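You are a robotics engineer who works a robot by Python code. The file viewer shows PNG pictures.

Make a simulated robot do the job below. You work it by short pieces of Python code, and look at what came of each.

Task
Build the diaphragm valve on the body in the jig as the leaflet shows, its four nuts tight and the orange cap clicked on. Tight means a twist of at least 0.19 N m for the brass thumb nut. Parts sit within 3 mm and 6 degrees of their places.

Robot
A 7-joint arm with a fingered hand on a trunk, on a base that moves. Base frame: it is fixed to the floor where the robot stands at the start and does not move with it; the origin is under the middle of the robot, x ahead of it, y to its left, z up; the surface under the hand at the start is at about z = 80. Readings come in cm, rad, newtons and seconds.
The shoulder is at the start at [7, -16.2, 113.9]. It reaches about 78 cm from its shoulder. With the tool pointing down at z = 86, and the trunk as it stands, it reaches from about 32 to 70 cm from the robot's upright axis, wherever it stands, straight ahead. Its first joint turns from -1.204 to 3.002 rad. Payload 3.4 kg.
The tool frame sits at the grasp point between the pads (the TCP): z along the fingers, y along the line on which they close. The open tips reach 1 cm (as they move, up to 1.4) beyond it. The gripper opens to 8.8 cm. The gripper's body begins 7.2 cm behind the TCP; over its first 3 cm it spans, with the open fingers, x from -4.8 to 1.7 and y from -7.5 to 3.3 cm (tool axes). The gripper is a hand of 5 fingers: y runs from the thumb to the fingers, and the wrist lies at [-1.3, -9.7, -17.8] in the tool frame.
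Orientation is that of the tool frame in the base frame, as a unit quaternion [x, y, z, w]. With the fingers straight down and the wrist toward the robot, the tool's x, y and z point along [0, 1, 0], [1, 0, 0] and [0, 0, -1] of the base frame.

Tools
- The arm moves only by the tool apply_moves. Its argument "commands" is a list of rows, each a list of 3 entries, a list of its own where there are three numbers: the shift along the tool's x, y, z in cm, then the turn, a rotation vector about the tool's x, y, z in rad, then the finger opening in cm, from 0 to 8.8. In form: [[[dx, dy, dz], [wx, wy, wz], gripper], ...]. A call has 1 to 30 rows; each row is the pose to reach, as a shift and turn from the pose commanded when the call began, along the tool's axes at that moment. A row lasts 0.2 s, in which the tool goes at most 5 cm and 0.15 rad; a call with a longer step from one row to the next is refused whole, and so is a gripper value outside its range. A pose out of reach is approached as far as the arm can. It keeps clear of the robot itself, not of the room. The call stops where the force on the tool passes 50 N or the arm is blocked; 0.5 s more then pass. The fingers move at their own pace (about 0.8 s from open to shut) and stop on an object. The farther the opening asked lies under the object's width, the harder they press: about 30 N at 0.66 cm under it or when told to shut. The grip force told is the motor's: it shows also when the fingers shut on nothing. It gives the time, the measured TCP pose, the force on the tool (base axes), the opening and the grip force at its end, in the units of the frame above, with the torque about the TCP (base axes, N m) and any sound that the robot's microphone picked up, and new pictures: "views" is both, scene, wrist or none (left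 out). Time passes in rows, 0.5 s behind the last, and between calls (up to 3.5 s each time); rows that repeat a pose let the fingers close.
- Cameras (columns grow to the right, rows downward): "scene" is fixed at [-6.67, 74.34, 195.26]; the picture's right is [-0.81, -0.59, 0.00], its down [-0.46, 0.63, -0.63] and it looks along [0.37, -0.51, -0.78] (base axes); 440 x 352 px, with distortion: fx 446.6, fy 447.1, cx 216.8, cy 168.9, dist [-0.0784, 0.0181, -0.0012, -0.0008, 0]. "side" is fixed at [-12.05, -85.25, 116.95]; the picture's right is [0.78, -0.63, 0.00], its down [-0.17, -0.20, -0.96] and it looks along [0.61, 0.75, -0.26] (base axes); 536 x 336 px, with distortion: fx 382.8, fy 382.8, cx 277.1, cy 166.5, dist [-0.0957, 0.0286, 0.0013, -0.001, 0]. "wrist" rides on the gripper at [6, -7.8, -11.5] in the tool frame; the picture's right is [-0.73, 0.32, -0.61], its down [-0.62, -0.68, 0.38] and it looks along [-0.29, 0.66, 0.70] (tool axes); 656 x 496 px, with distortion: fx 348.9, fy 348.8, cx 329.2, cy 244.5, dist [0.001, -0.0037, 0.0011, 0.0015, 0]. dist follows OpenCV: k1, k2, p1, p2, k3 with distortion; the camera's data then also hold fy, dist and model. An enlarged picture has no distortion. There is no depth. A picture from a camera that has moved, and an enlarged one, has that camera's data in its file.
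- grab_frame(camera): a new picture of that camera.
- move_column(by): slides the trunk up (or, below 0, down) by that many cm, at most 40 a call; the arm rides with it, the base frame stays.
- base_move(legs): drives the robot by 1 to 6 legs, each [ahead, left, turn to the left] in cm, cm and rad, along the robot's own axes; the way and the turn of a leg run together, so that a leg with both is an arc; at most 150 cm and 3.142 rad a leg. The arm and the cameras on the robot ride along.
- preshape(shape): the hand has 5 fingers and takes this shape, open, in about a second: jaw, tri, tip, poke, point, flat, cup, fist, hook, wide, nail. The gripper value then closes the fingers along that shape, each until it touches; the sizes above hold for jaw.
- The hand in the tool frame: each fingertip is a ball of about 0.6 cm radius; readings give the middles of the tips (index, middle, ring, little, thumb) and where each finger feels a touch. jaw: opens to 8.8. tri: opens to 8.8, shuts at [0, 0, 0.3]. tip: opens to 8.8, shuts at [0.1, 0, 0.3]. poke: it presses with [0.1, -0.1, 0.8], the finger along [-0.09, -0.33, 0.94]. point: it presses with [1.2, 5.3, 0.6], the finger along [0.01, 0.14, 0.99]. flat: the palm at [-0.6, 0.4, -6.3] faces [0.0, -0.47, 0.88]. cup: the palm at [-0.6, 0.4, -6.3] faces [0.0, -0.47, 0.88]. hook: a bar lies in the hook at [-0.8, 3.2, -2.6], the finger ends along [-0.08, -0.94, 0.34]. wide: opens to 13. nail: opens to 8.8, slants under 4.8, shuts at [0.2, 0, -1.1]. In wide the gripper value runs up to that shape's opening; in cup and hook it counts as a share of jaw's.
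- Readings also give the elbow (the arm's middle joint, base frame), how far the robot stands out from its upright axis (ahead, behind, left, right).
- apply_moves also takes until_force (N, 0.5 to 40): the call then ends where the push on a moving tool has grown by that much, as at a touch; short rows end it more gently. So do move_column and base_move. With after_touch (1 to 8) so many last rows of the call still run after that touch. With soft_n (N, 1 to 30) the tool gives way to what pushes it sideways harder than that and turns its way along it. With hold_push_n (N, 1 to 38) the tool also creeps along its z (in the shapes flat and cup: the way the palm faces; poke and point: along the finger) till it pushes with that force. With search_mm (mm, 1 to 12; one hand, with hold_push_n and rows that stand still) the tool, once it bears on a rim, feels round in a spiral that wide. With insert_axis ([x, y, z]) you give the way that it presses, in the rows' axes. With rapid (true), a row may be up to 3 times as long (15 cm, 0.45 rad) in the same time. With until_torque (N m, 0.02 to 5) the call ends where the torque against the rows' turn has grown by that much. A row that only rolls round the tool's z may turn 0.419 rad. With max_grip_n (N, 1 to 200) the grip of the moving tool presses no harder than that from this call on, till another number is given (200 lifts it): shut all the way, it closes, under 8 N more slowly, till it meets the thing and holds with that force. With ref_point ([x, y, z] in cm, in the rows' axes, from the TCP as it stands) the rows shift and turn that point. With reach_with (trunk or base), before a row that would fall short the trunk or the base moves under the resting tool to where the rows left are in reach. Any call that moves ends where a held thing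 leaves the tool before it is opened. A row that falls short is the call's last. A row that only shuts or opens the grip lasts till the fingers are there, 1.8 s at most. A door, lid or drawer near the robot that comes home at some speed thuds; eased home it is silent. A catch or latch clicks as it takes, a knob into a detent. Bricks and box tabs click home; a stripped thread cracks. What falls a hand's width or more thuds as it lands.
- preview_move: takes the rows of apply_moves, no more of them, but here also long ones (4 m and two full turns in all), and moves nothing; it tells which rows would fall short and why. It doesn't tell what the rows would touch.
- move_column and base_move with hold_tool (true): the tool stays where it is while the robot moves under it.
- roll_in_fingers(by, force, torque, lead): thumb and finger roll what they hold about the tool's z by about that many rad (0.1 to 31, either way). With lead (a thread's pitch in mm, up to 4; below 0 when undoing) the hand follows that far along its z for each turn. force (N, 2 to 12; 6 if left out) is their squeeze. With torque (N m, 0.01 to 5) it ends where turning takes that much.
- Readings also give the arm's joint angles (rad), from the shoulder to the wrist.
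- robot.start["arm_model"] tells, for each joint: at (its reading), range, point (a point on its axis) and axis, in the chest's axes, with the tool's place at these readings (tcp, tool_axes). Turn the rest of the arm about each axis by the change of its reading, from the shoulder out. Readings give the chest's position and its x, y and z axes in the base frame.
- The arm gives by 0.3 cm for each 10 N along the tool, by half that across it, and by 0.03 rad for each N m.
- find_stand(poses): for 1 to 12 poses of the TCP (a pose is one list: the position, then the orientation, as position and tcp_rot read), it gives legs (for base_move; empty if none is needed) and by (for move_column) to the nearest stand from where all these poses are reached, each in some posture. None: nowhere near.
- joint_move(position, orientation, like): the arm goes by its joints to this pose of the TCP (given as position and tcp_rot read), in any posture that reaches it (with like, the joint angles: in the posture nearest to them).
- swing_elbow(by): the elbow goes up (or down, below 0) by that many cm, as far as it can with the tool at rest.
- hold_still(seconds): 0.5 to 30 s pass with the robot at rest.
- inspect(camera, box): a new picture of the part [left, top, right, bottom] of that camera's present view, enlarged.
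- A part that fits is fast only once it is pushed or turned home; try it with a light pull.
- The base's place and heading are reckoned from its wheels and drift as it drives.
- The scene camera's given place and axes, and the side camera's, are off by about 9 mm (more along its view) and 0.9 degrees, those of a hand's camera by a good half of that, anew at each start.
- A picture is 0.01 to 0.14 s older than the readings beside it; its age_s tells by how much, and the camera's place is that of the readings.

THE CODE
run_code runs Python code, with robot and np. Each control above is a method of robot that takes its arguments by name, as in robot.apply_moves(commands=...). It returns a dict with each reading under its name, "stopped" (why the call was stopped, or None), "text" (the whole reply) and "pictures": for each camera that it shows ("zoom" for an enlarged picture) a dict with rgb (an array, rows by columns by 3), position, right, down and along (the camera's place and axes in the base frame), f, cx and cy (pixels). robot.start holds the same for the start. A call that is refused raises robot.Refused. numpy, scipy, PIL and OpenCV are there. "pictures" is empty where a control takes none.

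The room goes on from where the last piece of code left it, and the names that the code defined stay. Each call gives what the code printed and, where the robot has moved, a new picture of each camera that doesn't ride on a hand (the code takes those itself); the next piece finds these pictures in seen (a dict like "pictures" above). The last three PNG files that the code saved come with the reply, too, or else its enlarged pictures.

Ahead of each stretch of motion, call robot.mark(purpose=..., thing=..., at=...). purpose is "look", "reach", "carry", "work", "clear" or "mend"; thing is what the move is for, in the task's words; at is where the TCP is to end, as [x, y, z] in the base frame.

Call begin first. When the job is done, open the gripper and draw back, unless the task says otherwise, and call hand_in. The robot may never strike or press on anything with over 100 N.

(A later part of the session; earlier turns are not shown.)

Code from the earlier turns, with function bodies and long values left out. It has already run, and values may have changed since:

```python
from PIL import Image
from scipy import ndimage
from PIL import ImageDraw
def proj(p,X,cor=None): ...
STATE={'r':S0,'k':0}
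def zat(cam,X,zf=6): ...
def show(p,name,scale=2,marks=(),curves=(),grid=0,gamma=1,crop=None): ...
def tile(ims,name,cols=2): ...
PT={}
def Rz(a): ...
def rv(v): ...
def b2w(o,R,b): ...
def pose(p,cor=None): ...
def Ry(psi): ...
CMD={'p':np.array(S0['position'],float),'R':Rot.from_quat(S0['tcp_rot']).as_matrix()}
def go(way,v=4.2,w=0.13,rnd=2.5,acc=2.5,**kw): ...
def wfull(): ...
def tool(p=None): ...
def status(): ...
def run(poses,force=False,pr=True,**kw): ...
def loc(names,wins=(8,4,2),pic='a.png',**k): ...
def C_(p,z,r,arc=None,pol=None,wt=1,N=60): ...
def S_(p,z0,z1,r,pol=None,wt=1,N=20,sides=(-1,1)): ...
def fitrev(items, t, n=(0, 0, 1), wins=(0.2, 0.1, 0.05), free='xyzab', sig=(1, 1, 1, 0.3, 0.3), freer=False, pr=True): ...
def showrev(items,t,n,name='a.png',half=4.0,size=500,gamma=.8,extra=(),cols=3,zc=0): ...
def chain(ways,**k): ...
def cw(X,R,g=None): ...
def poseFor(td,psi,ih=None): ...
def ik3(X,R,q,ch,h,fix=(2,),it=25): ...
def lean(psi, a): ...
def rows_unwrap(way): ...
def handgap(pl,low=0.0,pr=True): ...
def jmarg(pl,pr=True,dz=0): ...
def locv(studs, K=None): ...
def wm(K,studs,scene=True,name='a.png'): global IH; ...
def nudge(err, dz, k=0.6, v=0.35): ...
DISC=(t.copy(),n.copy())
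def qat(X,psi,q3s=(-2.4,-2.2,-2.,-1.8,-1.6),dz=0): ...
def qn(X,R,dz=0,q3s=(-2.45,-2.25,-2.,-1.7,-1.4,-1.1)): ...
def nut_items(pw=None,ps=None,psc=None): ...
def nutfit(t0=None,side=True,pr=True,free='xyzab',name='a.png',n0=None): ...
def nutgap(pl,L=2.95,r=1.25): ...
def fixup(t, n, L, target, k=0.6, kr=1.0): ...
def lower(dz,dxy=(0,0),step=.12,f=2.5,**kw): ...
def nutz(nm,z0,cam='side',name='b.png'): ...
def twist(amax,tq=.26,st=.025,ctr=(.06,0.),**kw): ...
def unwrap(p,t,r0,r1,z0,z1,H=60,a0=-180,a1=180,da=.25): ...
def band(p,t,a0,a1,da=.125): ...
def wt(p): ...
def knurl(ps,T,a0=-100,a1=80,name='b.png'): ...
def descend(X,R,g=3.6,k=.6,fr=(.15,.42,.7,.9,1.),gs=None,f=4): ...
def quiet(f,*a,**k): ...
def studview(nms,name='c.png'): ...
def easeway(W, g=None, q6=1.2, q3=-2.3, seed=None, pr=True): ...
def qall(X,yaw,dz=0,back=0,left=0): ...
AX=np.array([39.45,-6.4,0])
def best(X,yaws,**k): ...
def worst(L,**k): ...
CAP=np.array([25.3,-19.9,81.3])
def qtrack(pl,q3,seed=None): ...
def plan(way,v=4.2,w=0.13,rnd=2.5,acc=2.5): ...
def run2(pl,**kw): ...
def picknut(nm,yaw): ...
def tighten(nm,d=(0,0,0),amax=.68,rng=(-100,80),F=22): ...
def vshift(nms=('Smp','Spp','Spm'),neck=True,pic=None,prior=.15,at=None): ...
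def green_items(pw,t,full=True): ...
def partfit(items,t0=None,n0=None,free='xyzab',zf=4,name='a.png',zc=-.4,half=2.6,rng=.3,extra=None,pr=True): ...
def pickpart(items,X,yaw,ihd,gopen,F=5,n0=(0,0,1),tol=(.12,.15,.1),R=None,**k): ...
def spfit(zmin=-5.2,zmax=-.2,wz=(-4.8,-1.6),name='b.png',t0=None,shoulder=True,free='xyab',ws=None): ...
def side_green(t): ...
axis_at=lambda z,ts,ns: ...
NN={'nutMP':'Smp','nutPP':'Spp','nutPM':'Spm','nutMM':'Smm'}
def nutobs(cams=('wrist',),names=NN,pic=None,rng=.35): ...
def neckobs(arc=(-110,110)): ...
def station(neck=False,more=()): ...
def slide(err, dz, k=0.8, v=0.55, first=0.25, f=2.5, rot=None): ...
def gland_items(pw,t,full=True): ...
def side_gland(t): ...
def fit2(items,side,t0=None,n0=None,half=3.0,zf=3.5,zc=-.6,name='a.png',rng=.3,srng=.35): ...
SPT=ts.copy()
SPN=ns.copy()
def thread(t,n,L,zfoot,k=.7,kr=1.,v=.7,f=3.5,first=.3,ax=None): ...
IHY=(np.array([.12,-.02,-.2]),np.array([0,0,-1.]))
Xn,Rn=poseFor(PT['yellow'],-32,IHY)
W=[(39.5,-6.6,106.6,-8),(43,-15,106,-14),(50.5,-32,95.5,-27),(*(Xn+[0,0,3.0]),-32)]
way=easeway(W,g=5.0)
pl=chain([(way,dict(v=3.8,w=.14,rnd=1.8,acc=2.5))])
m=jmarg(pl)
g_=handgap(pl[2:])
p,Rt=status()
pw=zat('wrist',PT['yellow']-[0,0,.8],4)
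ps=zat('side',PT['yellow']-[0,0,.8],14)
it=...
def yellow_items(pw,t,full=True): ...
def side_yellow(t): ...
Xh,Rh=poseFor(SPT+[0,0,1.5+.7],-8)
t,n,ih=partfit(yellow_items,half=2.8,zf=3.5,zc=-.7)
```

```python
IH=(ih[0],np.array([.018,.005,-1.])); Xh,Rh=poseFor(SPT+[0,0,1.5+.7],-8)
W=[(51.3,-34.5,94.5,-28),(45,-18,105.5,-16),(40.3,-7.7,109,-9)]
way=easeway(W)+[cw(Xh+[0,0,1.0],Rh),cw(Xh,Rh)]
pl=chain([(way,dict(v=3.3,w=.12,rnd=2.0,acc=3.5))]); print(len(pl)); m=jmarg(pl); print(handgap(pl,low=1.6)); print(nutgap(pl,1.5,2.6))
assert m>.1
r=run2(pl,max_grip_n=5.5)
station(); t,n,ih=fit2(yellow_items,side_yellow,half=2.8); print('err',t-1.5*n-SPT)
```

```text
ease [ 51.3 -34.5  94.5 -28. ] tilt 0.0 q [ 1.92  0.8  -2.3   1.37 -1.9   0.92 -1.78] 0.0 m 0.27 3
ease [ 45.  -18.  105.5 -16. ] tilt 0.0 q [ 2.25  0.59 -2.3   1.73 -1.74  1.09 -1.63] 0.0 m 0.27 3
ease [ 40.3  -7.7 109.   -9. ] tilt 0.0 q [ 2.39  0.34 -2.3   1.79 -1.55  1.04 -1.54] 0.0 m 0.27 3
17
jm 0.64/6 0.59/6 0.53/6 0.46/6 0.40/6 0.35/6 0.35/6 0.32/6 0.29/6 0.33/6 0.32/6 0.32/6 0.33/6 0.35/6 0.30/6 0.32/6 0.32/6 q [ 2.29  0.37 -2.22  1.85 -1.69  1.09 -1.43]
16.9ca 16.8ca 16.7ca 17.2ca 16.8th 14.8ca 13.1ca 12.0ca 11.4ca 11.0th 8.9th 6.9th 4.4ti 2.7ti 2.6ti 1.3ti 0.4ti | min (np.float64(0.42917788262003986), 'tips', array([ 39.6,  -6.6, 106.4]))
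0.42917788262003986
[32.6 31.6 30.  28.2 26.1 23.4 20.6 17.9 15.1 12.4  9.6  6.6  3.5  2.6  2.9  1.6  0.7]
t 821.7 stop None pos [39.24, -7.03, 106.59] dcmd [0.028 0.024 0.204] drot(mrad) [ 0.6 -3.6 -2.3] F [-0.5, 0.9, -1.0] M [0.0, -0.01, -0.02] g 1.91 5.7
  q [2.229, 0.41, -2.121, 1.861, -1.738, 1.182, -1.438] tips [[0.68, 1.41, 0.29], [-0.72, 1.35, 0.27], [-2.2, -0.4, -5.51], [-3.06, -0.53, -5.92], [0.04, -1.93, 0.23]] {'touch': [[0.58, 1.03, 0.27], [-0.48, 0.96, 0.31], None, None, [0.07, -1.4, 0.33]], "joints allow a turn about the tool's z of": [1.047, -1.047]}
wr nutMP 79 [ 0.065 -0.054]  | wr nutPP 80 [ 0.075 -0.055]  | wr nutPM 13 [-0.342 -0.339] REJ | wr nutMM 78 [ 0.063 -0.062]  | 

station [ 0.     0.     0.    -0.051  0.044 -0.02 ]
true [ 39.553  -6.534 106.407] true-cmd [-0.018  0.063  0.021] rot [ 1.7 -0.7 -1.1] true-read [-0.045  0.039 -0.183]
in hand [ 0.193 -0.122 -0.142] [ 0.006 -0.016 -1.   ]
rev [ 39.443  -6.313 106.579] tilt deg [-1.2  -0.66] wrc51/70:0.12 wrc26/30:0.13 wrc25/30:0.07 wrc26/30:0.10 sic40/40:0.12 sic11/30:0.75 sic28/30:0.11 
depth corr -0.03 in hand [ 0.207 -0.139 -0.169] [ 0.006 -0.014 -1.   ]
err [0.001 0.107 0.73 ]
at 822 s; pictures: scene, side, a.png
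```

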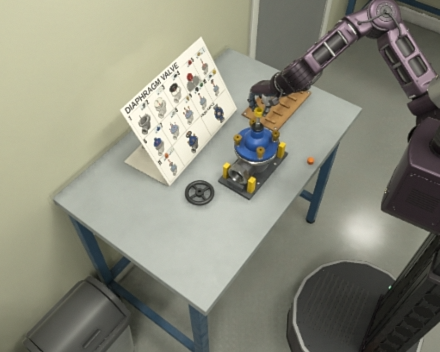

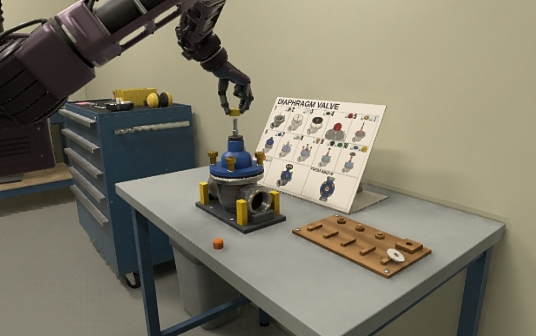

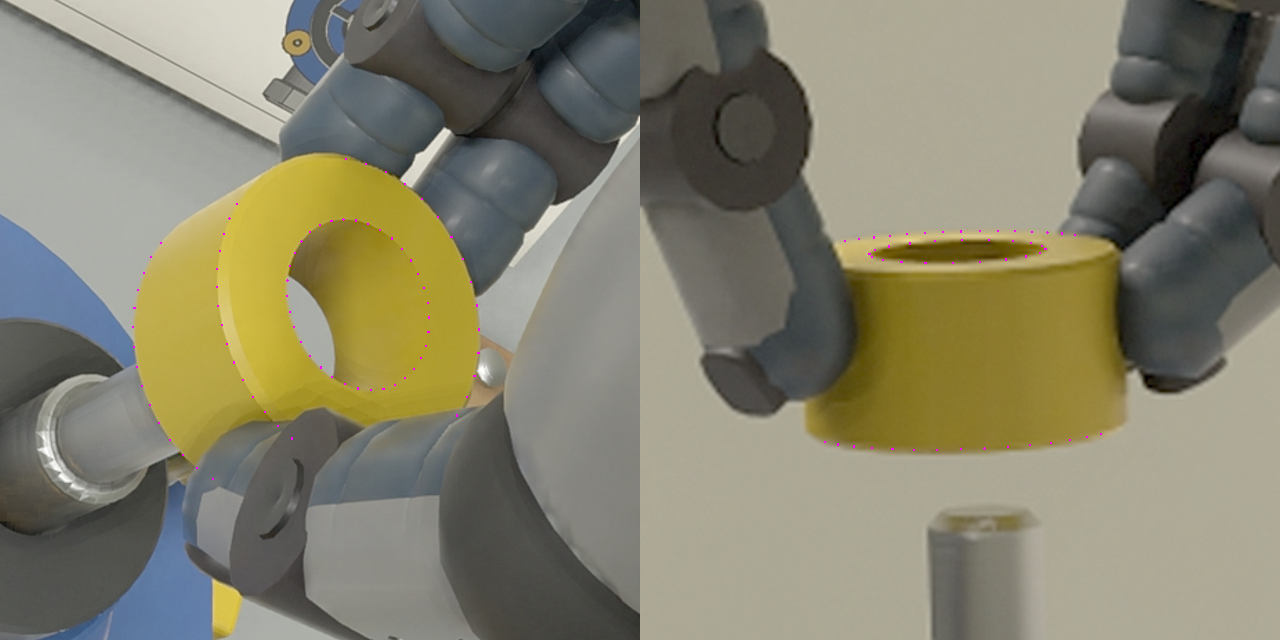

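```python
IH=ih
ts,ns=spfit(shoulder=False,t0=SPT,zmin=-4.2,wz=(-4.2,-2.0)); print(ts-SPT)
```

```text
rev [ 39.353  -6.261 104.35 ] tilt deg [-3.    2.61] wrs38/48:0.11 wrs46/48:0.05 sis5/48:1.34 sis34/48:0.32 
[-0.12   0.143  0.   ]
at 822 s; pictures: b.png
```

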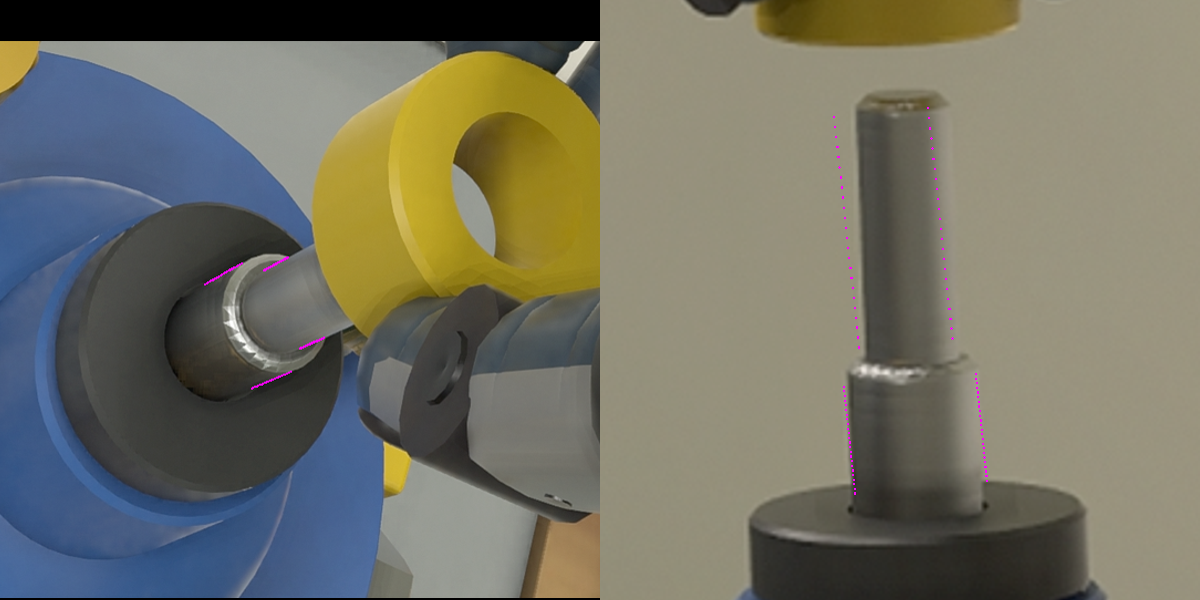

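```python
def spfit2(zs=(-4.2,-.2),zw=(-4.2,-2.0),name='b.png',top=False,wins=(.12,.07,.04)):
    t=SPT.copy(); n=SPN.copy(); it=[]
    ps=zat('side',t+[0,0,sum(zs)/2],9); pw=zat('wrist',t+[0,0,sum(zw)/2],4); pc=zat('scene',t+[0,0,-1],14)
    for p_,(a,b) in ((pw,zw),(ps,zs)):
        if b>-2.4: it.append(S_(p_,max(a,-2.65),b,.495,N=24))
        if a<-3.3: it.append(S_(p_,a,min(b,-3.05),.70,N=24))
    if top: it.append(C_(pw,0,.323,N=40))
    t,n=fitrev(it,t,n,wins=wins,free='xyab',sig=(.2,.2,1,.002,.002)); showrev(it,t,n,name,half=3.2,size=600,zc=sum(zs)/2); print(t-SPT); return t,n
ts,ns=spfit2()
```

```text
rev [ 39.537  -6.423 104.35 ] tilt deg [-0.05  0.03] wrs42/48:0.28 wrs44/48:0.05 sis24/48:0.05 sis43/48:0.11 
[ 0.064 -0.019  0.   ]
at 822 s; pictures: b.png
```

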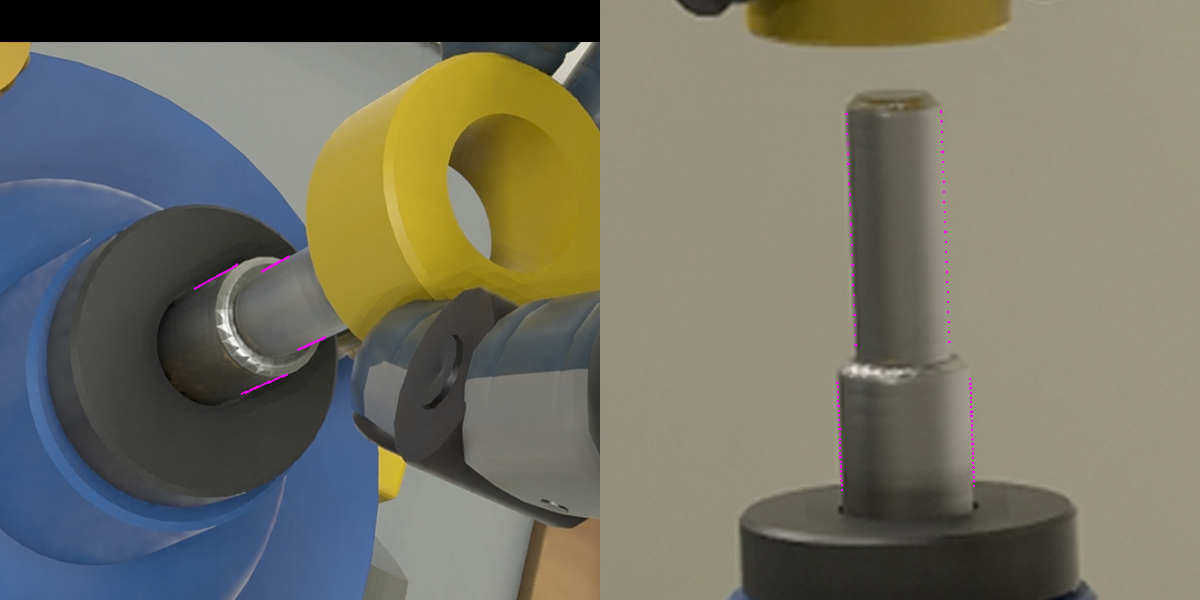

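```python
SPT=ts.copy(); SPN=ns.copy()
r=thread(t,n,1.5,102.0,k=.5,kr=.7,ax=SPT+[0,.04,0])
station(); t,n,ih=fit2(yellow_items,side_yellow,half=2.8); IH=ih; e=t-1.5*n-np.r_[SPT[:2],101.55]; print('err',e)
if np.hypot(*e[:2])<.2 and np.hypot(*n[:2])<.04:
    r=thread(t,n,1.5,99.85,k=.9,kr=.5,v=.4,first=.1,ax=SPT+[0,.02,0])
    show(zat('side',PT['neck']+[0,0,2],10),'b.png',1.6,gamma=.7)
```

```text
t 823.8 stop None pos [39.25, -7.08, 103.31] dcmd [-0.035  0.019 -0.007] drot(mrad) [2.7 0.5 2.2] F [-0.2, 0.2, -1.0] M [-0.01, 0.01, -0.02] g 2.01 5.1
  q [2.166, 0.4, -2.149, 1.873, -1.799, 1.162, -1.391] tips [[0.68, 1.41, 0.29], [-0.72, 1.35, 0.27], [-2.2, -0.4, -5.51], [-3.06, -0.53, -5.92], [0.09, -1.86, 0.24]] {'touch': [[0.63, 1.11, 0.29], [-0.44, 0.95, 0.33], None, None, [0.09, -1.38, 0.21]], "joints allow a turn about the tool's z of": [1.047, -1.047]}
wr nutMP 78 [-0.002 -0.077]  | wr nutPP 80 [ 0.028 -0.078]  | wr nutPM 7 [ 0.037 -0.348] REJ | wr nutMM 80 [-0.006 -0.102]  | 

station [ 0.     0.     0.     0.012  0.06  -0.056]
true [ 39.565  -6.587 103.17 ] true-cmd [-0.079  0.05  -0.147] rot [0.8 0.9 0.2] true-read [-0.044  0.031 -0.14 ]
in hand [ 0.243 -0.112 -0.183] [ 0.005  0.002 -1.   ]
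rev [ 39.493  -6.337 103.348] tilt deg [ 0.39 -0.54] wrc54/70:0.08 wrc26/30:0.08 wrc27/30:0.11 wrc23/30:0.28 sic32/40:0.30 sic30/30:0.58 sic27/30:0.11 
depth corr 0.01 in hand [ 0.239 -0.107 -0.175] [ 0.    -0.001 -1.   ]
err [-0.054  0.099  0.298]
t 825.6 stop None pos [39.51, -7.26, 101.37] dcmd [ 0.184 -0.092  0.064] drot(mrad) [0.1 0.2 0.7] F [-0.4, -0.4, 1.7] M [0.02, -0.01, -0.02] g 1.84 5.4
  q [2.129, 0.396, -2.168, 1.883, -1.855, 1.152, -1.351] tips [[0.8, 1.52, 0.44], [-0.72, 1.35, 0.27], [-2.2, -0.4, -5.51], [-3.06, -0.53, -5.92], [-0.08, -1.89, 0.24]] {'touch': [[0.68, 1.06, 0.41], [-0.38, 1.05, 0.33], None, None, [0.11, -1.4, 0.36]], "joints allow a turn about the tool's z of": [1.222, -1.047]}
at 826 s; pictures: scene, side, a.png, b.png
```

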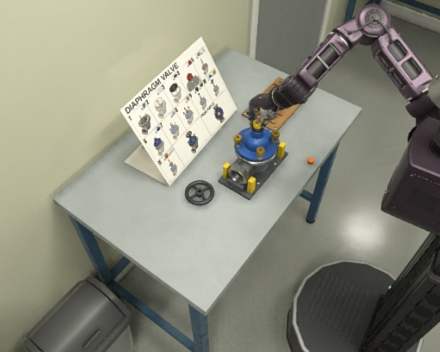

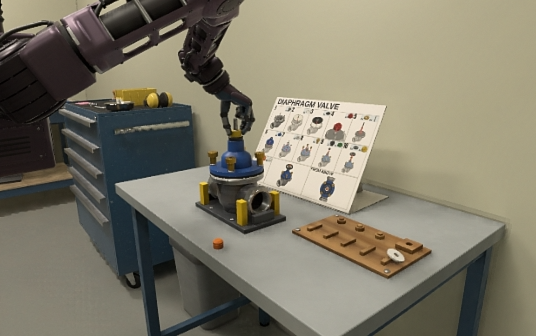

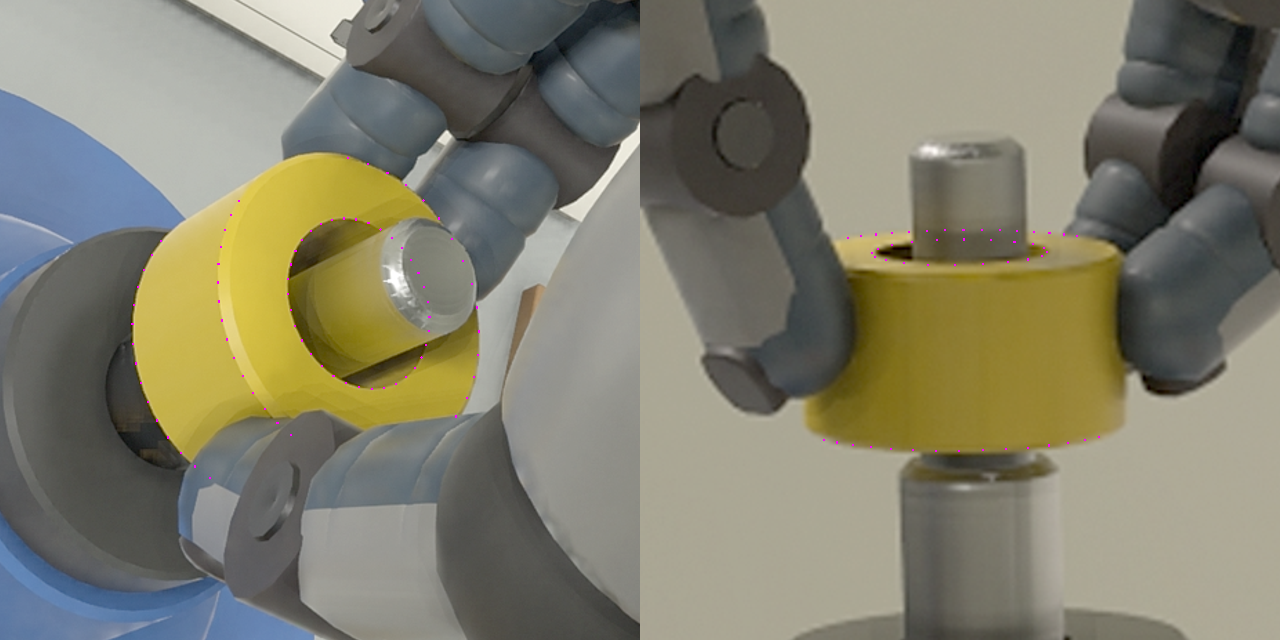

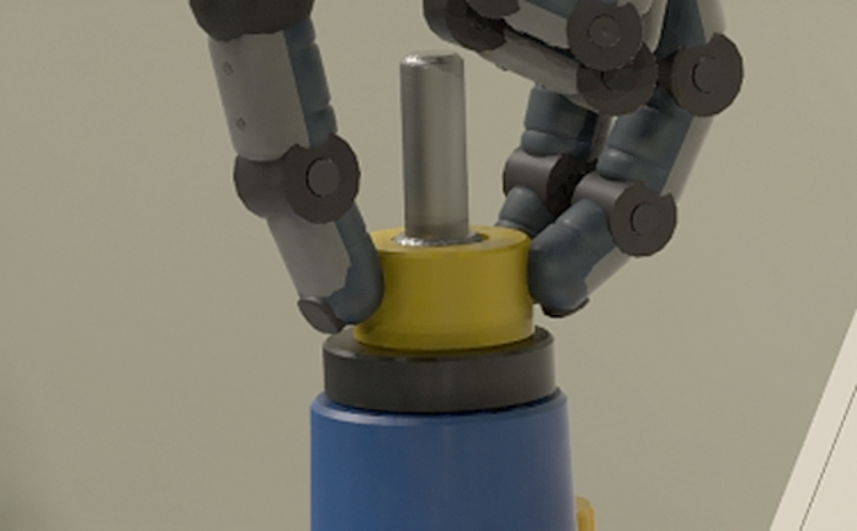

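```python
robot.mark(purpose='clear',thing='yellow spacer',at=[float(v) for v in CMD['p']])
r=run([(CMD['p'].copy(),CMD['R'],4.6)])
pc=zat('scene',PT['wheel'],8); show(pc,'a.png',2.2,gamma=.55)
show(zat('side',PT['neck']+[0,0,2],10),'b.png',1.3,gamma=.7)
show(wfull(),'c.png',1.3,gamma=.7)
```

```text
t 827.1 stop None pos [39.43, -7.25, 101.3] dcmd [ 0.104 -0.082 -0.006] drot(mrad) [0.1 0.2 0.7] F [-0.3, -0.5, 0.3] M [0.03, 0.04, -0.01] g 4.53 0.1
  q [2.129, 0.396, -2.168, 1.883, -1.857, 1.15, -1.351] tips [[0.81, 2.88, 0.38], [-0.75, 2.88, 0.36], [-2.07, -0.58, -4.71], [-2.97, -0.75, -5.3], [-0.07, -3.05, 0.2]] {'mean force': [-0.09, -0.12, 0.32], "joints allow a turn about the tool's z of": [1.222, -1.047]}
at 827 s; pictures: scene, side, a.png, b.png, c.png
```

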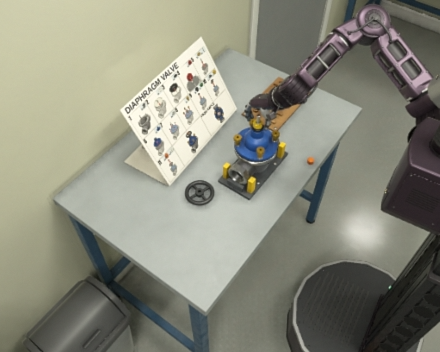

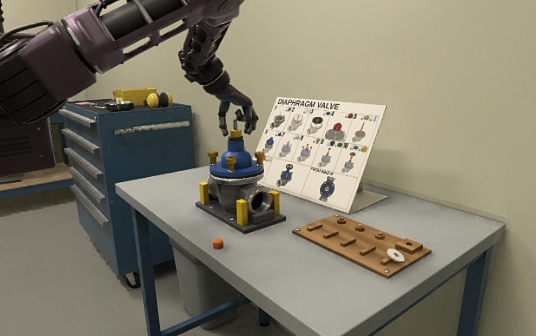

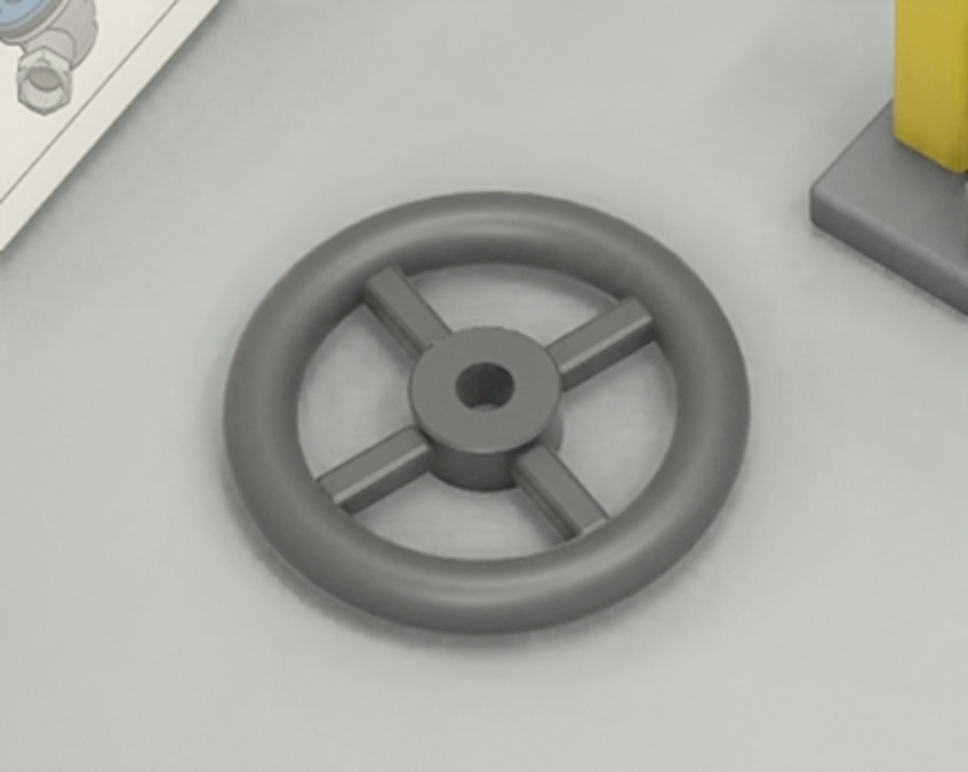

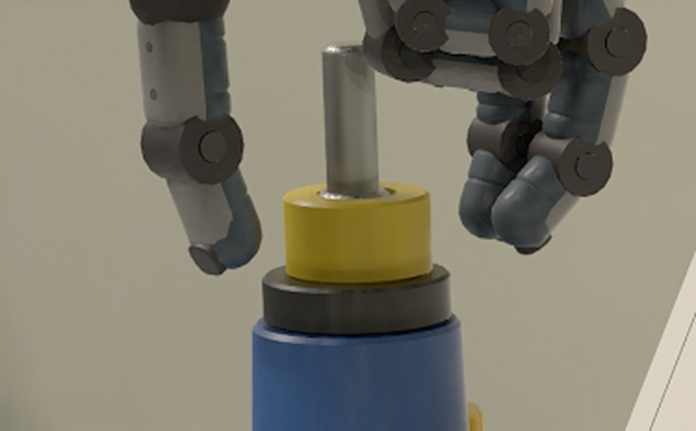

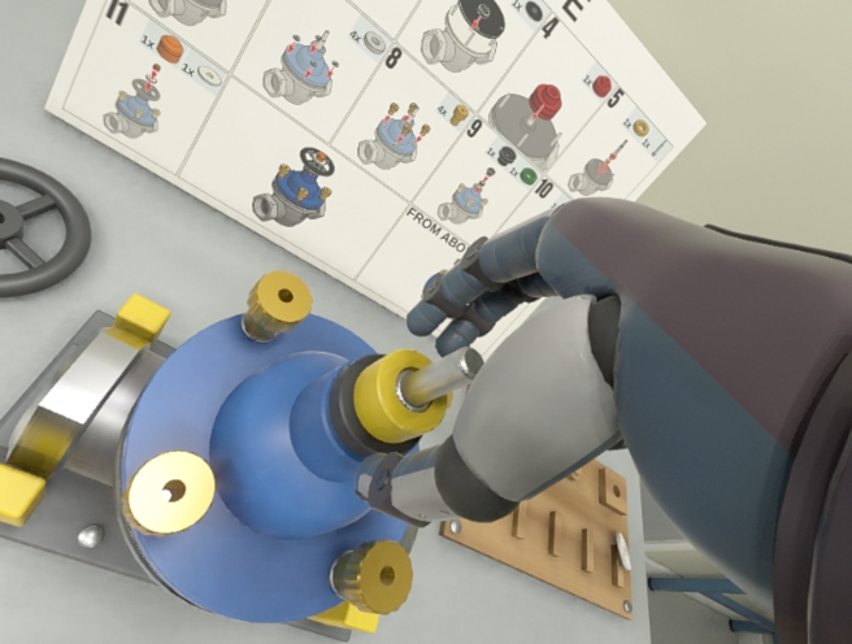

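```python
def rect(p,C,z,half=6,res=70,gamma=.55):
    g=np.arange(-half*res,half*res)/res; Xg,Yg=np.meshgrid(-g,-g,indexing='ij')  # up=+x, left=+y
    P=np.c_[C[0]+Xg.ravel(),C[1]+Yg.ravel(),np.full(Xg.size,z)]; uv=proj(p,P); im=np.asarray(p['rgb']).astype(float)
    o=np.stack([ndimage.map_coordinates(im[...,c],[uv[:,1],uv[:,0]],order=1) for c in range(3)],-1).reshape(*Xg.shape,3)
    I=Image.fromarray((255*(o/255)**gamma).astype(np.uint8)); d=ImageDraw.Draw(I); c=half*res
    for r_ in range(1,half): 
        for a in np.radians(np.arange(0,360,5)): x,y=c+r_*res*np.cos(a),c+r_*res*np.sin(a); d.point((x,y),fill=(255,0,255)); d.point((x+1,y),fill=(255,0,255))
    d.line([c,0,c,2*c],fill=(0,255,255)); d.line([0,c,2*c,c],fill=(0,255,255)); return I
tile([rect(pc,PT['wheel'],z,res=62) for z in (80.55,80.9)],'a.png',2)
pw=zat('wrist',PT['wheel']+[0,-2,0],3.5); show(pw,'b.png',1.3,gamma=.5)
```

```text
at 827 s; pictures: a.png, b.png
```

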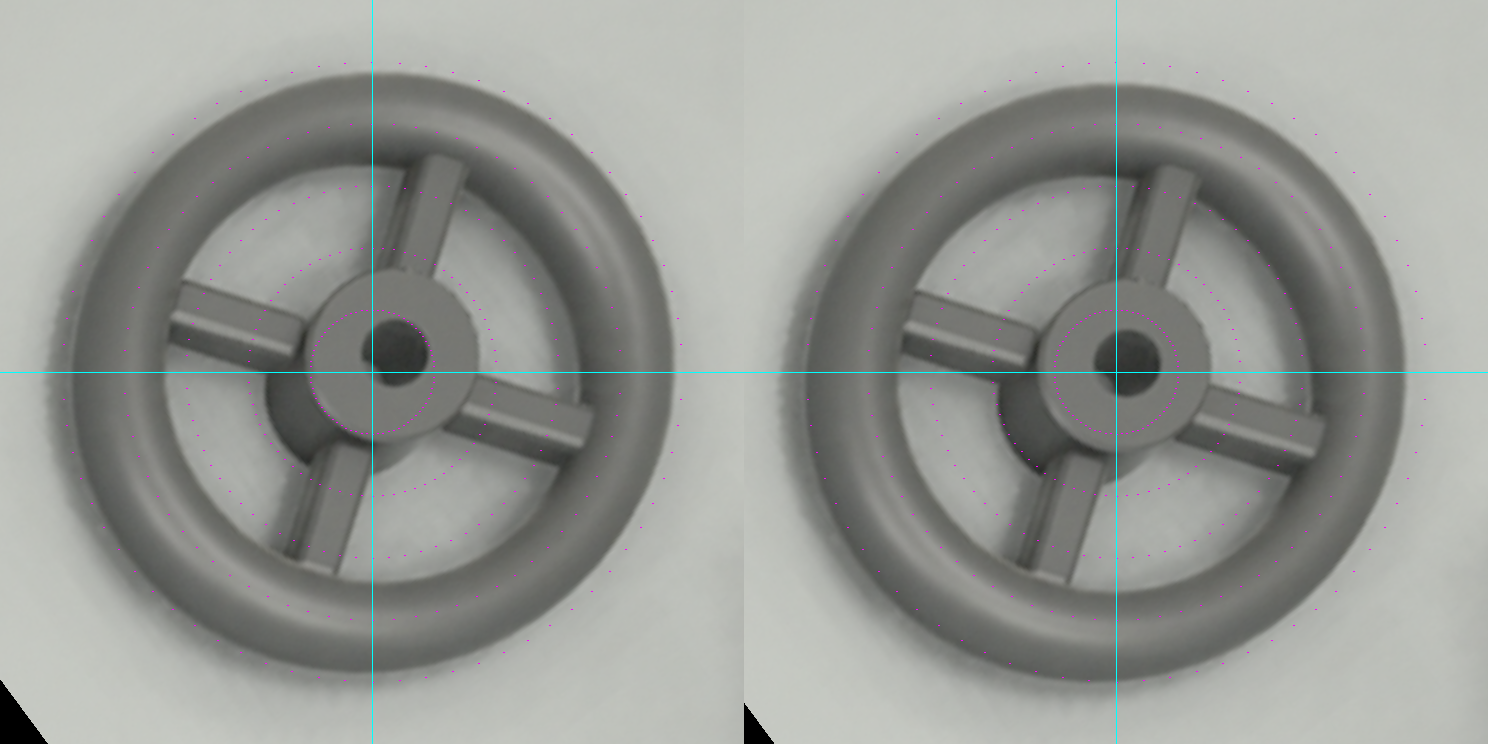

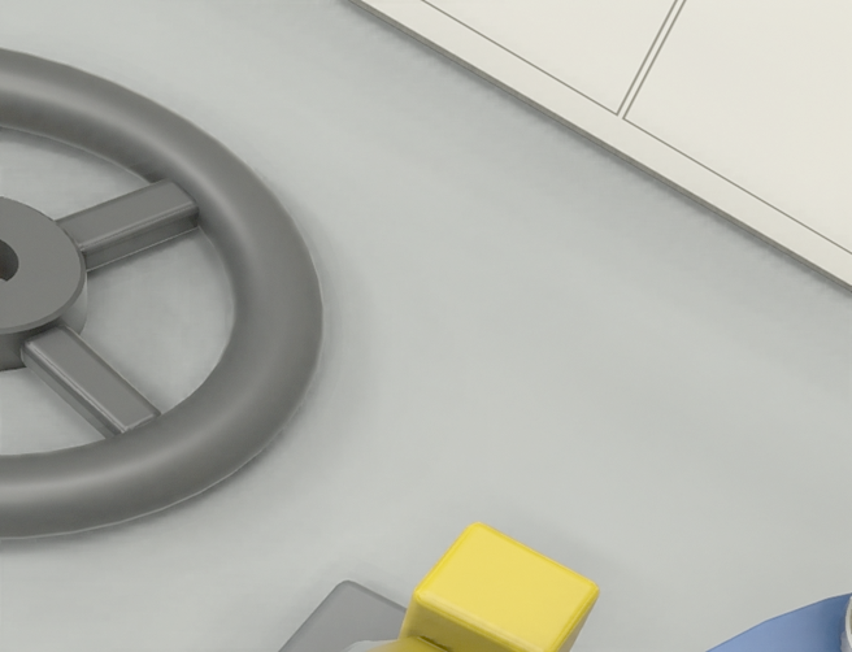

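```python
def segd(a,b,X): 
    d=b-a; s=np.clip((X-a)@d/(d@d),0,1); return np.linalg.norm(a+s*d-X)
def armgap(pl,q3,seed=None):
    r=STATE['r']; ch=np.array(r['chest position']); h=r['robot x, y, heading'][2]; q=np.array(r['joint angles'] if seed is None else seed); o=[]; mm=[]
    for p_,R_,g in pl:
        q[2]+=np.clip(q3-q[2],-.1,.1); q,e,m,el=ik3(p_,R_,q,ch,h,it=15); E_=b2w(np.array(el,float),R_,STATE['b'])[0]; X,Rw=b2w(p_,R_,STATE['b']); Wr=X+Rw@[-1.3,-9.7,-17.8]
        o.append(min(segd(E_,Wr,np.r_[SPT[:2],z])-r_ for z,r_ in ((104.4,.5),(102.5,4.8 if WHEEL_ON else 1.4),(99,2),(95,7.4)))); m=m.copy(); m[2]=9; mm.append(m.min() if e<.05 else -9)
    print('q3',q3,'gap',np.round(o,1),'margin %.2f'%min(mm),'elbow',np.round(E_,0),'q',np.round(q,2))
WHEEL_ON=False
IHW=(np.array([.1,-.05,-.07]),np.array([0,0,-1.])); WH=-17.0
Xn,Rn=poseFor(PT['wheel'],WH+45,IHW)
W=[(39.5,-6.6,107,-8),(42.5,1,107,4),(46.8,11,97,22),(*(Xn+[0,0,2.2]),WH+45)]
way=easeway(W,g=3.8); way[0]=(CMD['p']+[0,0,6.2],CMD['R'],4.6)
pl=chain([(way,dict(v=3.6,w=.14,rnd=1.8,acc=2.5))]); print(len(pl)); m=jmarg(pl); g_=handgap(pl[2:]+[cw(Xn,Rn,3.8)]); print([np.round(b2w(a,b,STATE['b'])[0],1) for a,b,c in pl[:5]])
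for q3 in (-2.45,-2.2,-1.9,-1.6): armgap(pl+[cw(Xn,Rn)],q3)
print(STATE['r']['elbow']); print(robot.preview_move(commands=rows_unwrap(pl+[cw(Xn,Rn,3.8)]))['text'])
```

```text
ease [ 39.5  -6.6 107.   -8. ] tilt 0.0 q [ 2.36  0.32 -2.3   1.85 -1.61  1.03 -1.45] 0.0 m 0.27 3
ease [ 42.5   1.  107.    4. ] tilt 0.0 q [ 2.29  0.13 -2.3   1.58 -1.48  0.88 -1.72] 0.0 m 0.27 3
ease [46.8 11.  97.  22. ] tilt 0.0 q [ 1.92 -0.12 -2.3   1.1  -1.44  0.68 -2.12] 0.0 m 0.27 3
ease [47.6 12.5 83.4 28. ] tilt 0.0 q [ 1.53 -0.2  -2.3   0.76 -1.57  0.54 -2.29] 0.0 m 0.2 2
14
jm 0.34/6 0.34/6 0.37/6 0.36/6 0.42/6 0.48/6 0.48/2 0.42/2 0.35/2 0.37/2 0.35/2 0.35/2 0.32/2 0.29/2 q [ 1.32 -0.11 -1.69  0.76 -2.11  0.8  -2.41]
3.1ti 3.6ti 4.5fi 5.6fi 7.5bo 7.8bo 8.4ti 7.4ti 5.7ti 4.4bo 3.9bo 2.9bo 1.6bo | min (np.float64(0.009309526745229056), 'tips', array([ 39.9,  -6. , 104.4]))
[array([ 39.7,  -6.7, 102.7]), array([ 39.7,  -6.7, 105.5]), array([ 40.2,  -5.4, 107.4]), array([ 41.4,  -2.1, 107.2]), array([ 42.5,   1. , 106.8])]
q3 -2.45 gap [18.3 20.7 22.3 21.8 21.4 19.6 17.9 16.7 15.7 13.6 11.3  8.8  6.9  6.   4.8] margin 0.14 elbow [ 23.  -9. 111.] q [ 1.5  -0.26 -2.45  0.67 -1.4   0.46 -2.35]
q3 -2.2 gap [18.3 20.7 22.3 21.8 21.4 19.6 17.9 16.5 15.1 12.9 10.6  8.3  6.4  5.5  4.3] margin 0.20 elbow [ 23. -11. 110.] q [ 1.43 -0.2  -2.2   0.67 -1.67  0.56 -2.34]
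q3 -1.9 gap [18.3 20.7 22.3 21.8 21.4 19.5 17.5 15.7 14.  11.7  9.5  7.5  5.6  4.9  3.8] margin 0.06 elbow [ 23. -12. 108.] q [ 1.34 -0.16 -1.9   0.67 -1.94  0.68 -2.39]
q3 -1.6 gap [18.3 20.7 22.3 21.8 21.1 18.7 16.5 14.4 12.6 10.5  8.5  6.6  4.9  4.3  3.4] margin 0.02 elbow [ 23. -12. 106.] q [ 1.24 -0.14 -1.6   0.67 -2.18  0.78 -2.47]
[21.2, -29.51, 129.89]
every row is in reach
fingertips at the last pose, as now bent (base frame): [[49.7, 14.0, 80.7], [50.4, 12.6, 80.8], [47.9, 9.8, 85.8], [48.3, 8.9, 86.4], [44.8, 10.6, 80.9]]
at 827 s; pictures: scene, side
```

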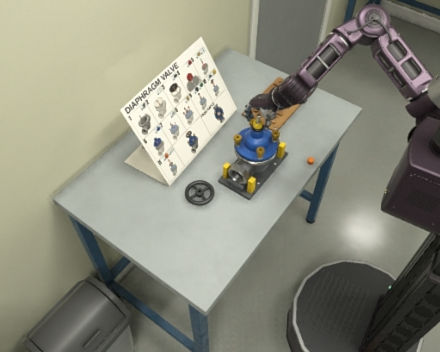

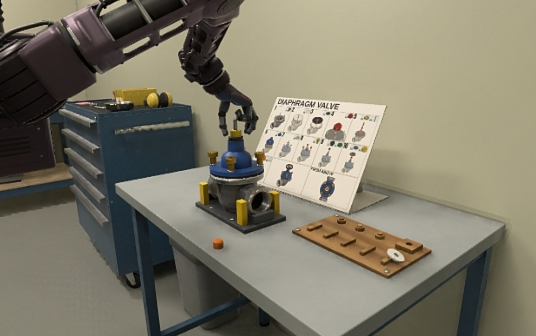

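```python
OBP=np.array([[*PT[k_][:2],96.,1.3] for k_ in NN]+[[*SPT[:2],104.4,.5],[*SPT[:2],101.5,1.4],[*SPT[:2],99,2.]]+[[SPT[0]+7.4*np.cos(a),SPT[1]+7.4*np.sin(a),92.6,0] for a in np.radians(np.arange(0,360,30))])
def qfix(X,yaw,q3,dz=0,back=0,left=0,turn=0):
    r=STATE['r']; h=r['robot x, y, heading'][2]; ch=np.array(r['chest position'])+[0,0,dz]+Rz(h)@[-back,left,0]; p_,R_,_=cw(X,Ry(yaw))
    q,e,m,el=ik3(p_,R_,np.array([1.5,.3,q3,1.3,-1.8,.8,np.clip(-1.6-.8*np.radians(yaw),-2.6,2)]),ch,h+turn,it=40)
    if e>.05 or q[5]<0 or q[3]<0 or q[4]>0: return None
    m=m.copy(); m[2]=9; E_=b2w(np.array(el,float),R_,STATE['b'])[0]; Wr=X+Ry(yaw)@[-1.3,-9.7,-17.8]
    return m.min(),min(segd(E_,Wr,o[:3])-o[3] for o in OBP),q,E_
Xw=PT['wheel']-[0,0,.1]
for back,left in ((0,0),(-5,0),(-5,5),(-5,10),(-9,6),(-9,12),(0,10),(0,16),(-5,16)):
  for dz in (0,8):
    k=dict(back=back,left=left,dz=dz); s=''
    for yaw in (28,-62):
        o=[qfix(Xw,yaw,q3,**k) for q3 in (-2.3,-1.8)]; s+=' y%d '%yaw+' '.join('   --    ' if a is None else '%5.2f/%4.1f'%a[:2] for a in o)
    print((back,left,dz),s,'| ax45 %.2f'%worst([(AX+[0,0,z],45) for z in (102.5,106.5)],**k),'ax-45 %.2f'%worst([(AX+[0,0,z],-45) for z in (102.5,106.5)],**k),' '.join('%s %.2f@%d'%(nm,*best(X,ys_,**k)) for nm,X,ys_ in (('cap',CAP,(10,30,45)),('disc',DISC[0],(-60,-30)))))
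print(handgap([cw(Xn,Rn,3.8)]), handgap([cw(Xn,Ry(-62),3.8)]))
```

```text
(0, 0, 0)  y28  0.18/ 6.2  0.25/ 5.1 y-62    --        --     | ax45 0.35 ax-45 0.10 cap 0.25@45 disc 0.89@-30
(0, 0, 8)  y28    --        --     y-62    --        --     | ax45 0.54 ax-45 0.13 cap 0.20@45 disc 0.81@-30
(-5, 0, 0)  y28  0.27/ 5.9  0.40/ 4.1 y-62    --        --     | ax45 0.45 ax-45 0.13 cap 0.09@45 disc 0.63@-30
(-5, 0, 8)  y28  0.21/ 7.0  0.30/ 5.7 y-62    --        --     | ax45 0.44 ax-45 0.13 cap -0.03@45 disc 0.64@-60
(-5, 5, 0)  y28  0.42/ 6.0  0.54/ 4.1 y-62    --        --     | ax45 0.36 ax-45 0.09 cap 0.17@45 disc 0.87@-30
(-5, 5, 8)  y28  0.37/ 7.0  0.44/ 5.7 y-62    --        --     | ax45 0.43 ax-45 0.08 cap 0.06@45 disc 0.88@-30
(-5, 10, 0)  y28  0.57/ 6.3  0.53/ 4.5 y-62 -0.02/14.1 -0.19/12.1 | ax45 0.18 ax-45 0.03 cap 0.16@30 disc 0.71@-60
(-5, 10, 8)  y28  0.50/ 7.3  0.42/ 5.9 y-62    --        --     | ax45 0.30 ax-45 0.04 cap 0.28@45 disc 0.45@-60
(-9, 6, 0)  y28  0.49/ 4.7  0.42/ 2.3 y-62 -0.07/13.0 -0.29/ 9.7 | ax45 0.28 ax-45 0.09 cap 0.09@45 disc 0.73@-30
(-9, 6, 8)  y28  0.37/ 5.6  0.28/ 4.0 y-62    --        --     | ax45 0.26 ax-45 0.05 cap -0.22@45 disc 0.69@-60
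(-9, 12, 0)  y28  0.42/ 5.1  0.41/ 3.0 y-62 -0.01/13.2 -0.32/ 8.6 | ax45 0.20 ax-45 -0.01 cap 0.20@45 disc 0.72@-60
(-9, 12, 8)  y28  0.26/ 6.0  0.26/ 4.5 y-62  0.05/15.5 -0.16/12.7 | ax45 0.30 ax-45 -0.03 cap -0.22@45 disc 0.71@-60
(0, 10, 0)  y28  0.48/ 6.9  0.60/ 5.2 y-62    --        --     | ax45 0.06 ax-45 0.06 cap 0.33@30 disc 0.01@-30
(0, 10, 8)  y28  0.39/ 7.4  0.47/ 6.5 y-62    --        --     | ax45 0.10 ax-45 0.09 cap 0.29@45 disc -9.00@0
(0, 16, 0)  y28  0.64/ 7.2  0.61/ 5.5 y-62    --        --     | ax45 -0.02 ax-45 0.03 cap 0.37@45 disc -9.00@0
(0, 16, 8)  y28  0.55/ 7.7  0.51/ 6.7 y-62    --        --     | ax45 -0.09 ax-45 0.08 cap 0.78@45 disc -9.00@0
(-5, 16, 0)  y28  0.56/ 6.9  0.54/ 5.0 y-62  0.03/15.0 -0.22/11.2 | ax45 -0.03 ax-45 -0.03 cap 0.38@45 disc -9.00@0
(-5, 16, 8)  y28  0.40/ 7.8  0.43/ 6.1 y-62  0.12/16.7 -0.02/15.4 | ax45 -0.02 ax-45 -0.00 cap 0.65@45 disc -9.00@0
1.6bo | min (np.float64(0.0), 'tips', array([43.7,  2.9, 91.2]))
3.0fi | min (np.float64(0.0), 'fing', array([43.7,  2.9, 91.2]))
0.0 0.0
at 827 s; pictures: none, as the robot has not moved
```

```python
p,Rt=tool(); El=b2w(np.array(STATE['r']['elbow'],float),CMD['R'],STATE['b'])[0]; Wr=p+Rt@[-1.3,-9.7,-17.8]; print(El,Wr,np.linalg.norm(El-Wr))
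ims=[]
for cam,zf in (('side',2.6),('scene',3)):
    pp=zat(cam,(El+2*Wr+p)/4,zf); o=pose(pp)[0]; cs=[]
    for a,b in ((El,Wr),(Wr,p+Rt@[-1.3,-2,-8])):
        u=(b-a)/np.linalg.norm(b-a); s=np.cross(u,o-a); s/=np.linalg.norm(s)
        for r_ in (-5,-3,0,3,5): cs.append(proj(pp,a+np.linspace(0,1,25)[:,None]*(b-a)+r_*s))
    ims.append(show(pp,None,1.5 if cam=='side' else 1.45,curves=cs,gamma=.55,marks=[proj(pp,El),proj(pp,Wr)]))
tile(ims,'a.png',2)
print(robot.start['arm_model'])
```

```text
[ 21.808 -29.246 129.89 ] [ 29.985  -6.709 119.074] 26.301323984551303
{'at': [2.37592, 0.49131, -1.77099, 1.88478, -1.47428, 1.41005, -1.77011], 'range': [[-1.15192, 2.96706], [-0.40143, 2.56563], [-2.56563, 2.56563], [0.03491, 2.51327], [-2.86234, 2.86234], [-1.41372, 1.41372], [-3.00197, 3.00197]], 'point': [[6.93, -9.37, 0.02], [6.93, -16.03, 0.02], [12.59, -20.39, 5.92], [27.11, -28.11, 20.25], [31.29, -20.55, 22.05], [35.76, -3.37, 21.85], [39.08, -3.38, 17.46]], 'axis': [[0.0, -1.0, 0.0012], [0.7214, -0.0008, -0.6925], [0.6106, -0.471, 0.6366], [-0.6421, 0.1762, 0.7461], [0.2523, 0.9676, -0.0114], [-0.7824, 0.1971, -0.5907], [0.6024, -0.001, -0.7982]], 'slides': [False, False, False, False, False, False, False], 'tcp': [45.46, -2.13, 4.07], 'tool_axes': [[-0.0002, 1.0, -0.0014], [1.0, 0.0002, 0.0007], [0.0007, -0.0014, -1.0]]}
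at 827 s; pictures: a.png
```

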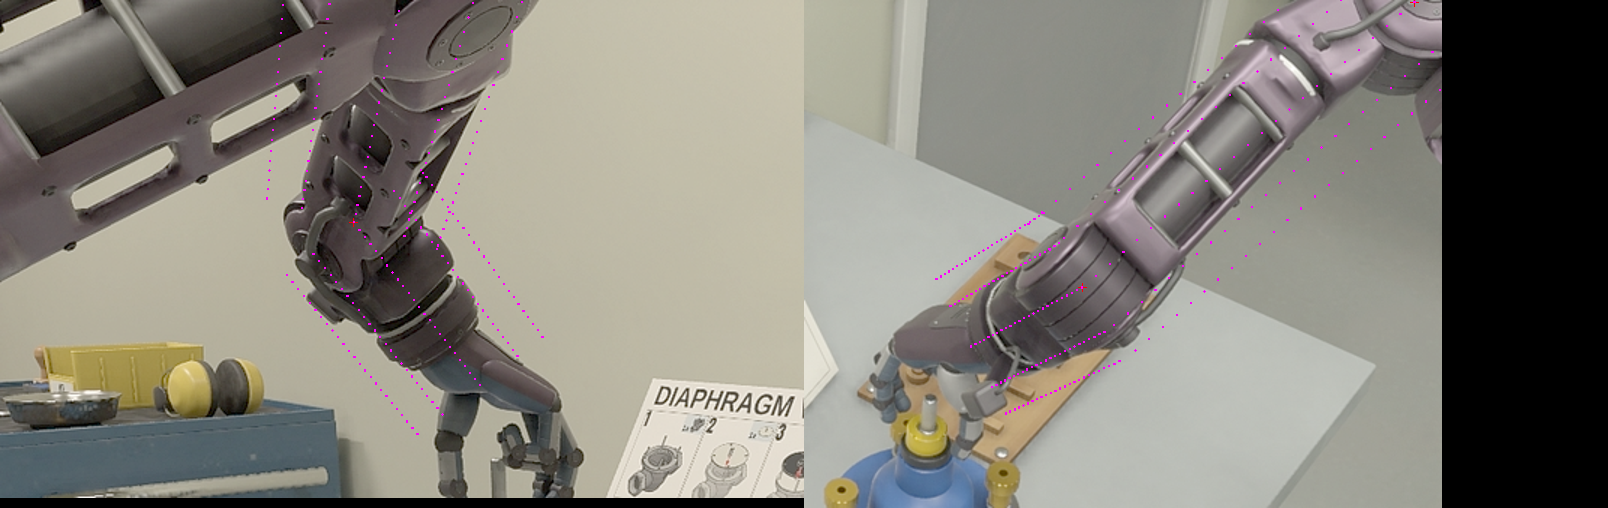

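```python
AM=robot.start['arm_model']
def fkall(q,ch,h):
    Rm=np.eye(3); tt=np.zeros(3); P=[]
    for i in range(7):
        pt=np.array(AM['point'][i]); ax=np.array(AM['axis'][i]); ax=ax/np.linalg.norm(ax); P.append((Rz(h)@(Rm@pt+tt)+ch,Rz(h)@Rm@ax))
        Ri=rv(ax*(q[i]-AM['at'][i])); tt=tt+Rm@(pt-Ri@pt); Rm=Rm@Ri
    return P
POSTS=None
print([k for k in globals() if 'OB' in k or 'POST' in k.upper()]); 
def qpose(X,R,q3,dz=0,back=0,left=0,seed=None):
    r=STATE['r']; h=r['robot x, y, heading'][2]; ch=np.array(r['chest position'])+[0,0,dz]+Rz(h)@[-back,left,0]; p_,R_,_=cw(X,R); yaw=np.arctan2(R[1,1],R[0,1])
    q,e,m,el=ik3(p_,R_,np.array([1.5,.3,q3,1.3,-1.8,.8,np.clip(-1.6-.8*yaw,-2.6,2)]) if seed is None else seed,ch,h,it=40)
    if e>.05 or q[5]<0 or q[3]<0 or q[4]>0: return None
    m=m.copy(); m[2]=9; P=[(b2w(a,R_,STATE['b'])[0],b) for a,b in fkall(q,ch,h)]; Wr=P[5][0]
    g1=min(segd(Wr-26*P[4][1],Wr,o[:3])-o[3] for o in OBP)-3.7; g2=min(np.linalg.norm(Wr-o[:3])-o[3] for o in OBP)-5; g3=min(segd(Wr,Wr+9*P[6][1],o[:3])-o[3] for o in OBP)-3.6
    return m.min(),g1,g2,g3,q
for back,left,dz in ((0,0,0),(0,0,3),(0,6,5),(-3,6,8)):
  for yaw,a in ((28,0),(28,-10),(28,-18),(16,0),(16,-15)):
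    R=lean(yaw,a); o=[qpose(Xw,R,q3,dz,back,left) for q3 in (-2.3,-1.8)]
    print((back,left,dz),yaw,a,' | '.join('   --    ' if b is None else 'm %5.2f fore %4.1f wrist %4.1f flange %4.1f'%b[:4] for b in o),np.round(Xw+R@[-1.3,-9.7,-17.8],1))
```

```text
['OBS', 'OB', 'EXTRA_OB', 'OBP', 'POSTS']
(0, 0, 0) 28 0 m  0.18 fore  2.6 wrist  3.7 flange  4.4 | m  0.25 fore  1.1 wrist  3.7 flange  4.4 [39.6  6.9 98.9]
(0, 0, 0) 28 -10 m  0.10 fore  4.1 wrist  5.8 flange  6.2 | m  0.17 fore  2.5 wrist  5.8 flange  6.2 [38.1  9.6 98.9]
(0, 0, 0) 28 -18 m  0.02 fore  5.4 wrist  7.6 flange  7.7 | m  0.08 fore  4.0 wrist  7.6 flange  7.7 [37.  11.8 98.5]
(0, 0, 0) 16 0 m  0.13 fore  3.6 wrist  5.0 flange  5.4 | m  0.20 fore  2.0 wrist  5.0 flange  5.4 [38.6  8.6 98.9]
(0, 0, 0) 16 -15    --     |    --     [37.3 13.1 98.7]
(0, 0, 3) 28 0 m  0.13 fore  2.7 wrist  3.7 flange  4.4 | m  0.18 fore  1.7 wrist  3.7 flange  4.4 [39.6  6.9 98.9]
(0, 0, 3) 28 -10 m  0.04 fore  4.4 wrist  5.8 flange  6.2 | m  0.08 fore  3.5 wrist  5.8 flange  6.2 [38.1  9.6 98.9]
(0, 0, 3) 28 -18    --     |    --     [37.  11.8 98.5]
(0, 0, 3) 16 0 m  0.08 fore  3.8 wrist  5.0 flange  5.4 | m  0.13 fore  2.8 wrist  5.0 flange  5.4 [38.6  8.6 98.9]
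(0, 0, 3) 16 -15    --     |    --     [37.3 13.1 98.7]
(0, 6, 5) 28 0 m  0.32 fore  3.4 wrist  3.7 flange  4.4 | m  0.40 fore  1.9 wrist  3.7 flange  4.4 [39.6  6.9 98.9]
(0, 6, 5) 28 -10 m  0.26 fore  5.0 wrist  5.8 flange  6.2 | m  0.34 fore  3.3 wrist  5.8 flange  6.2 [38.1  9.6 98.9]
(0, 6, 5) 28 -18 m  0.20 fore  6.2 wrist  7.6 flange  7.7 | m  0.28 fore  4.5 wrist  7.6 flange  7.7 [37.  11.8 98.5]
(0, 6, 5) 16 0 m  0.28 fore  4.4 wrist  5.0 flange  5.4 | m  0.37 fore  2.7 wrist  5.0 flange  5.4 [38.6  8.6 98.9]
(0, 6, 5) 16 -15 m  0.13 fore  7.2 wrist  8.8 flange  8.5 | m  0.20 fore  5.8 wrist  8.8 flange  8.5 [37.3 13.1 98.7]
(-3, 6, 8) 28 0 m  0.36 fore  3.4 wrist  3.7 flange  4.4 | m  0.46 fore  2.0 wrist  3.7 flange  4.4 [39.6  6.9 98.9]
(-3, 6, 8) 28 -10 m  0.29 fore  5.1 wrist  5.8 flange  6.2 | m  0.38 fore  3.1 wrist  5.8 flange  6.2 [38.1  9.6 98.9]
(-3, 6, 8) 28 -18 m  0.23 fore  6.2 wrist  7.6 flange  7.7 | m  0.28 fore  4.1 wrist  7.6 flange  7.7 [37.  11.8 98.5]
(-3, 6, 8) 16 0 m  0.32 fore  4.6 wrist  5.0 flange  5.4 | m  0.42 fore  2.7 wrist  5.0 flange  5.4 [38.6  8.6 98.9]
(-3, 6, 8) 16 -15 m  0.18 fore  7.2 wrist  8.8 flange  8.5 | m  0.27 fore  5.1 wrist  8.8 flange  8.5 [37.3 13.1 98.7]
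at 827 s; pictures: none, as the robot has not moved
```

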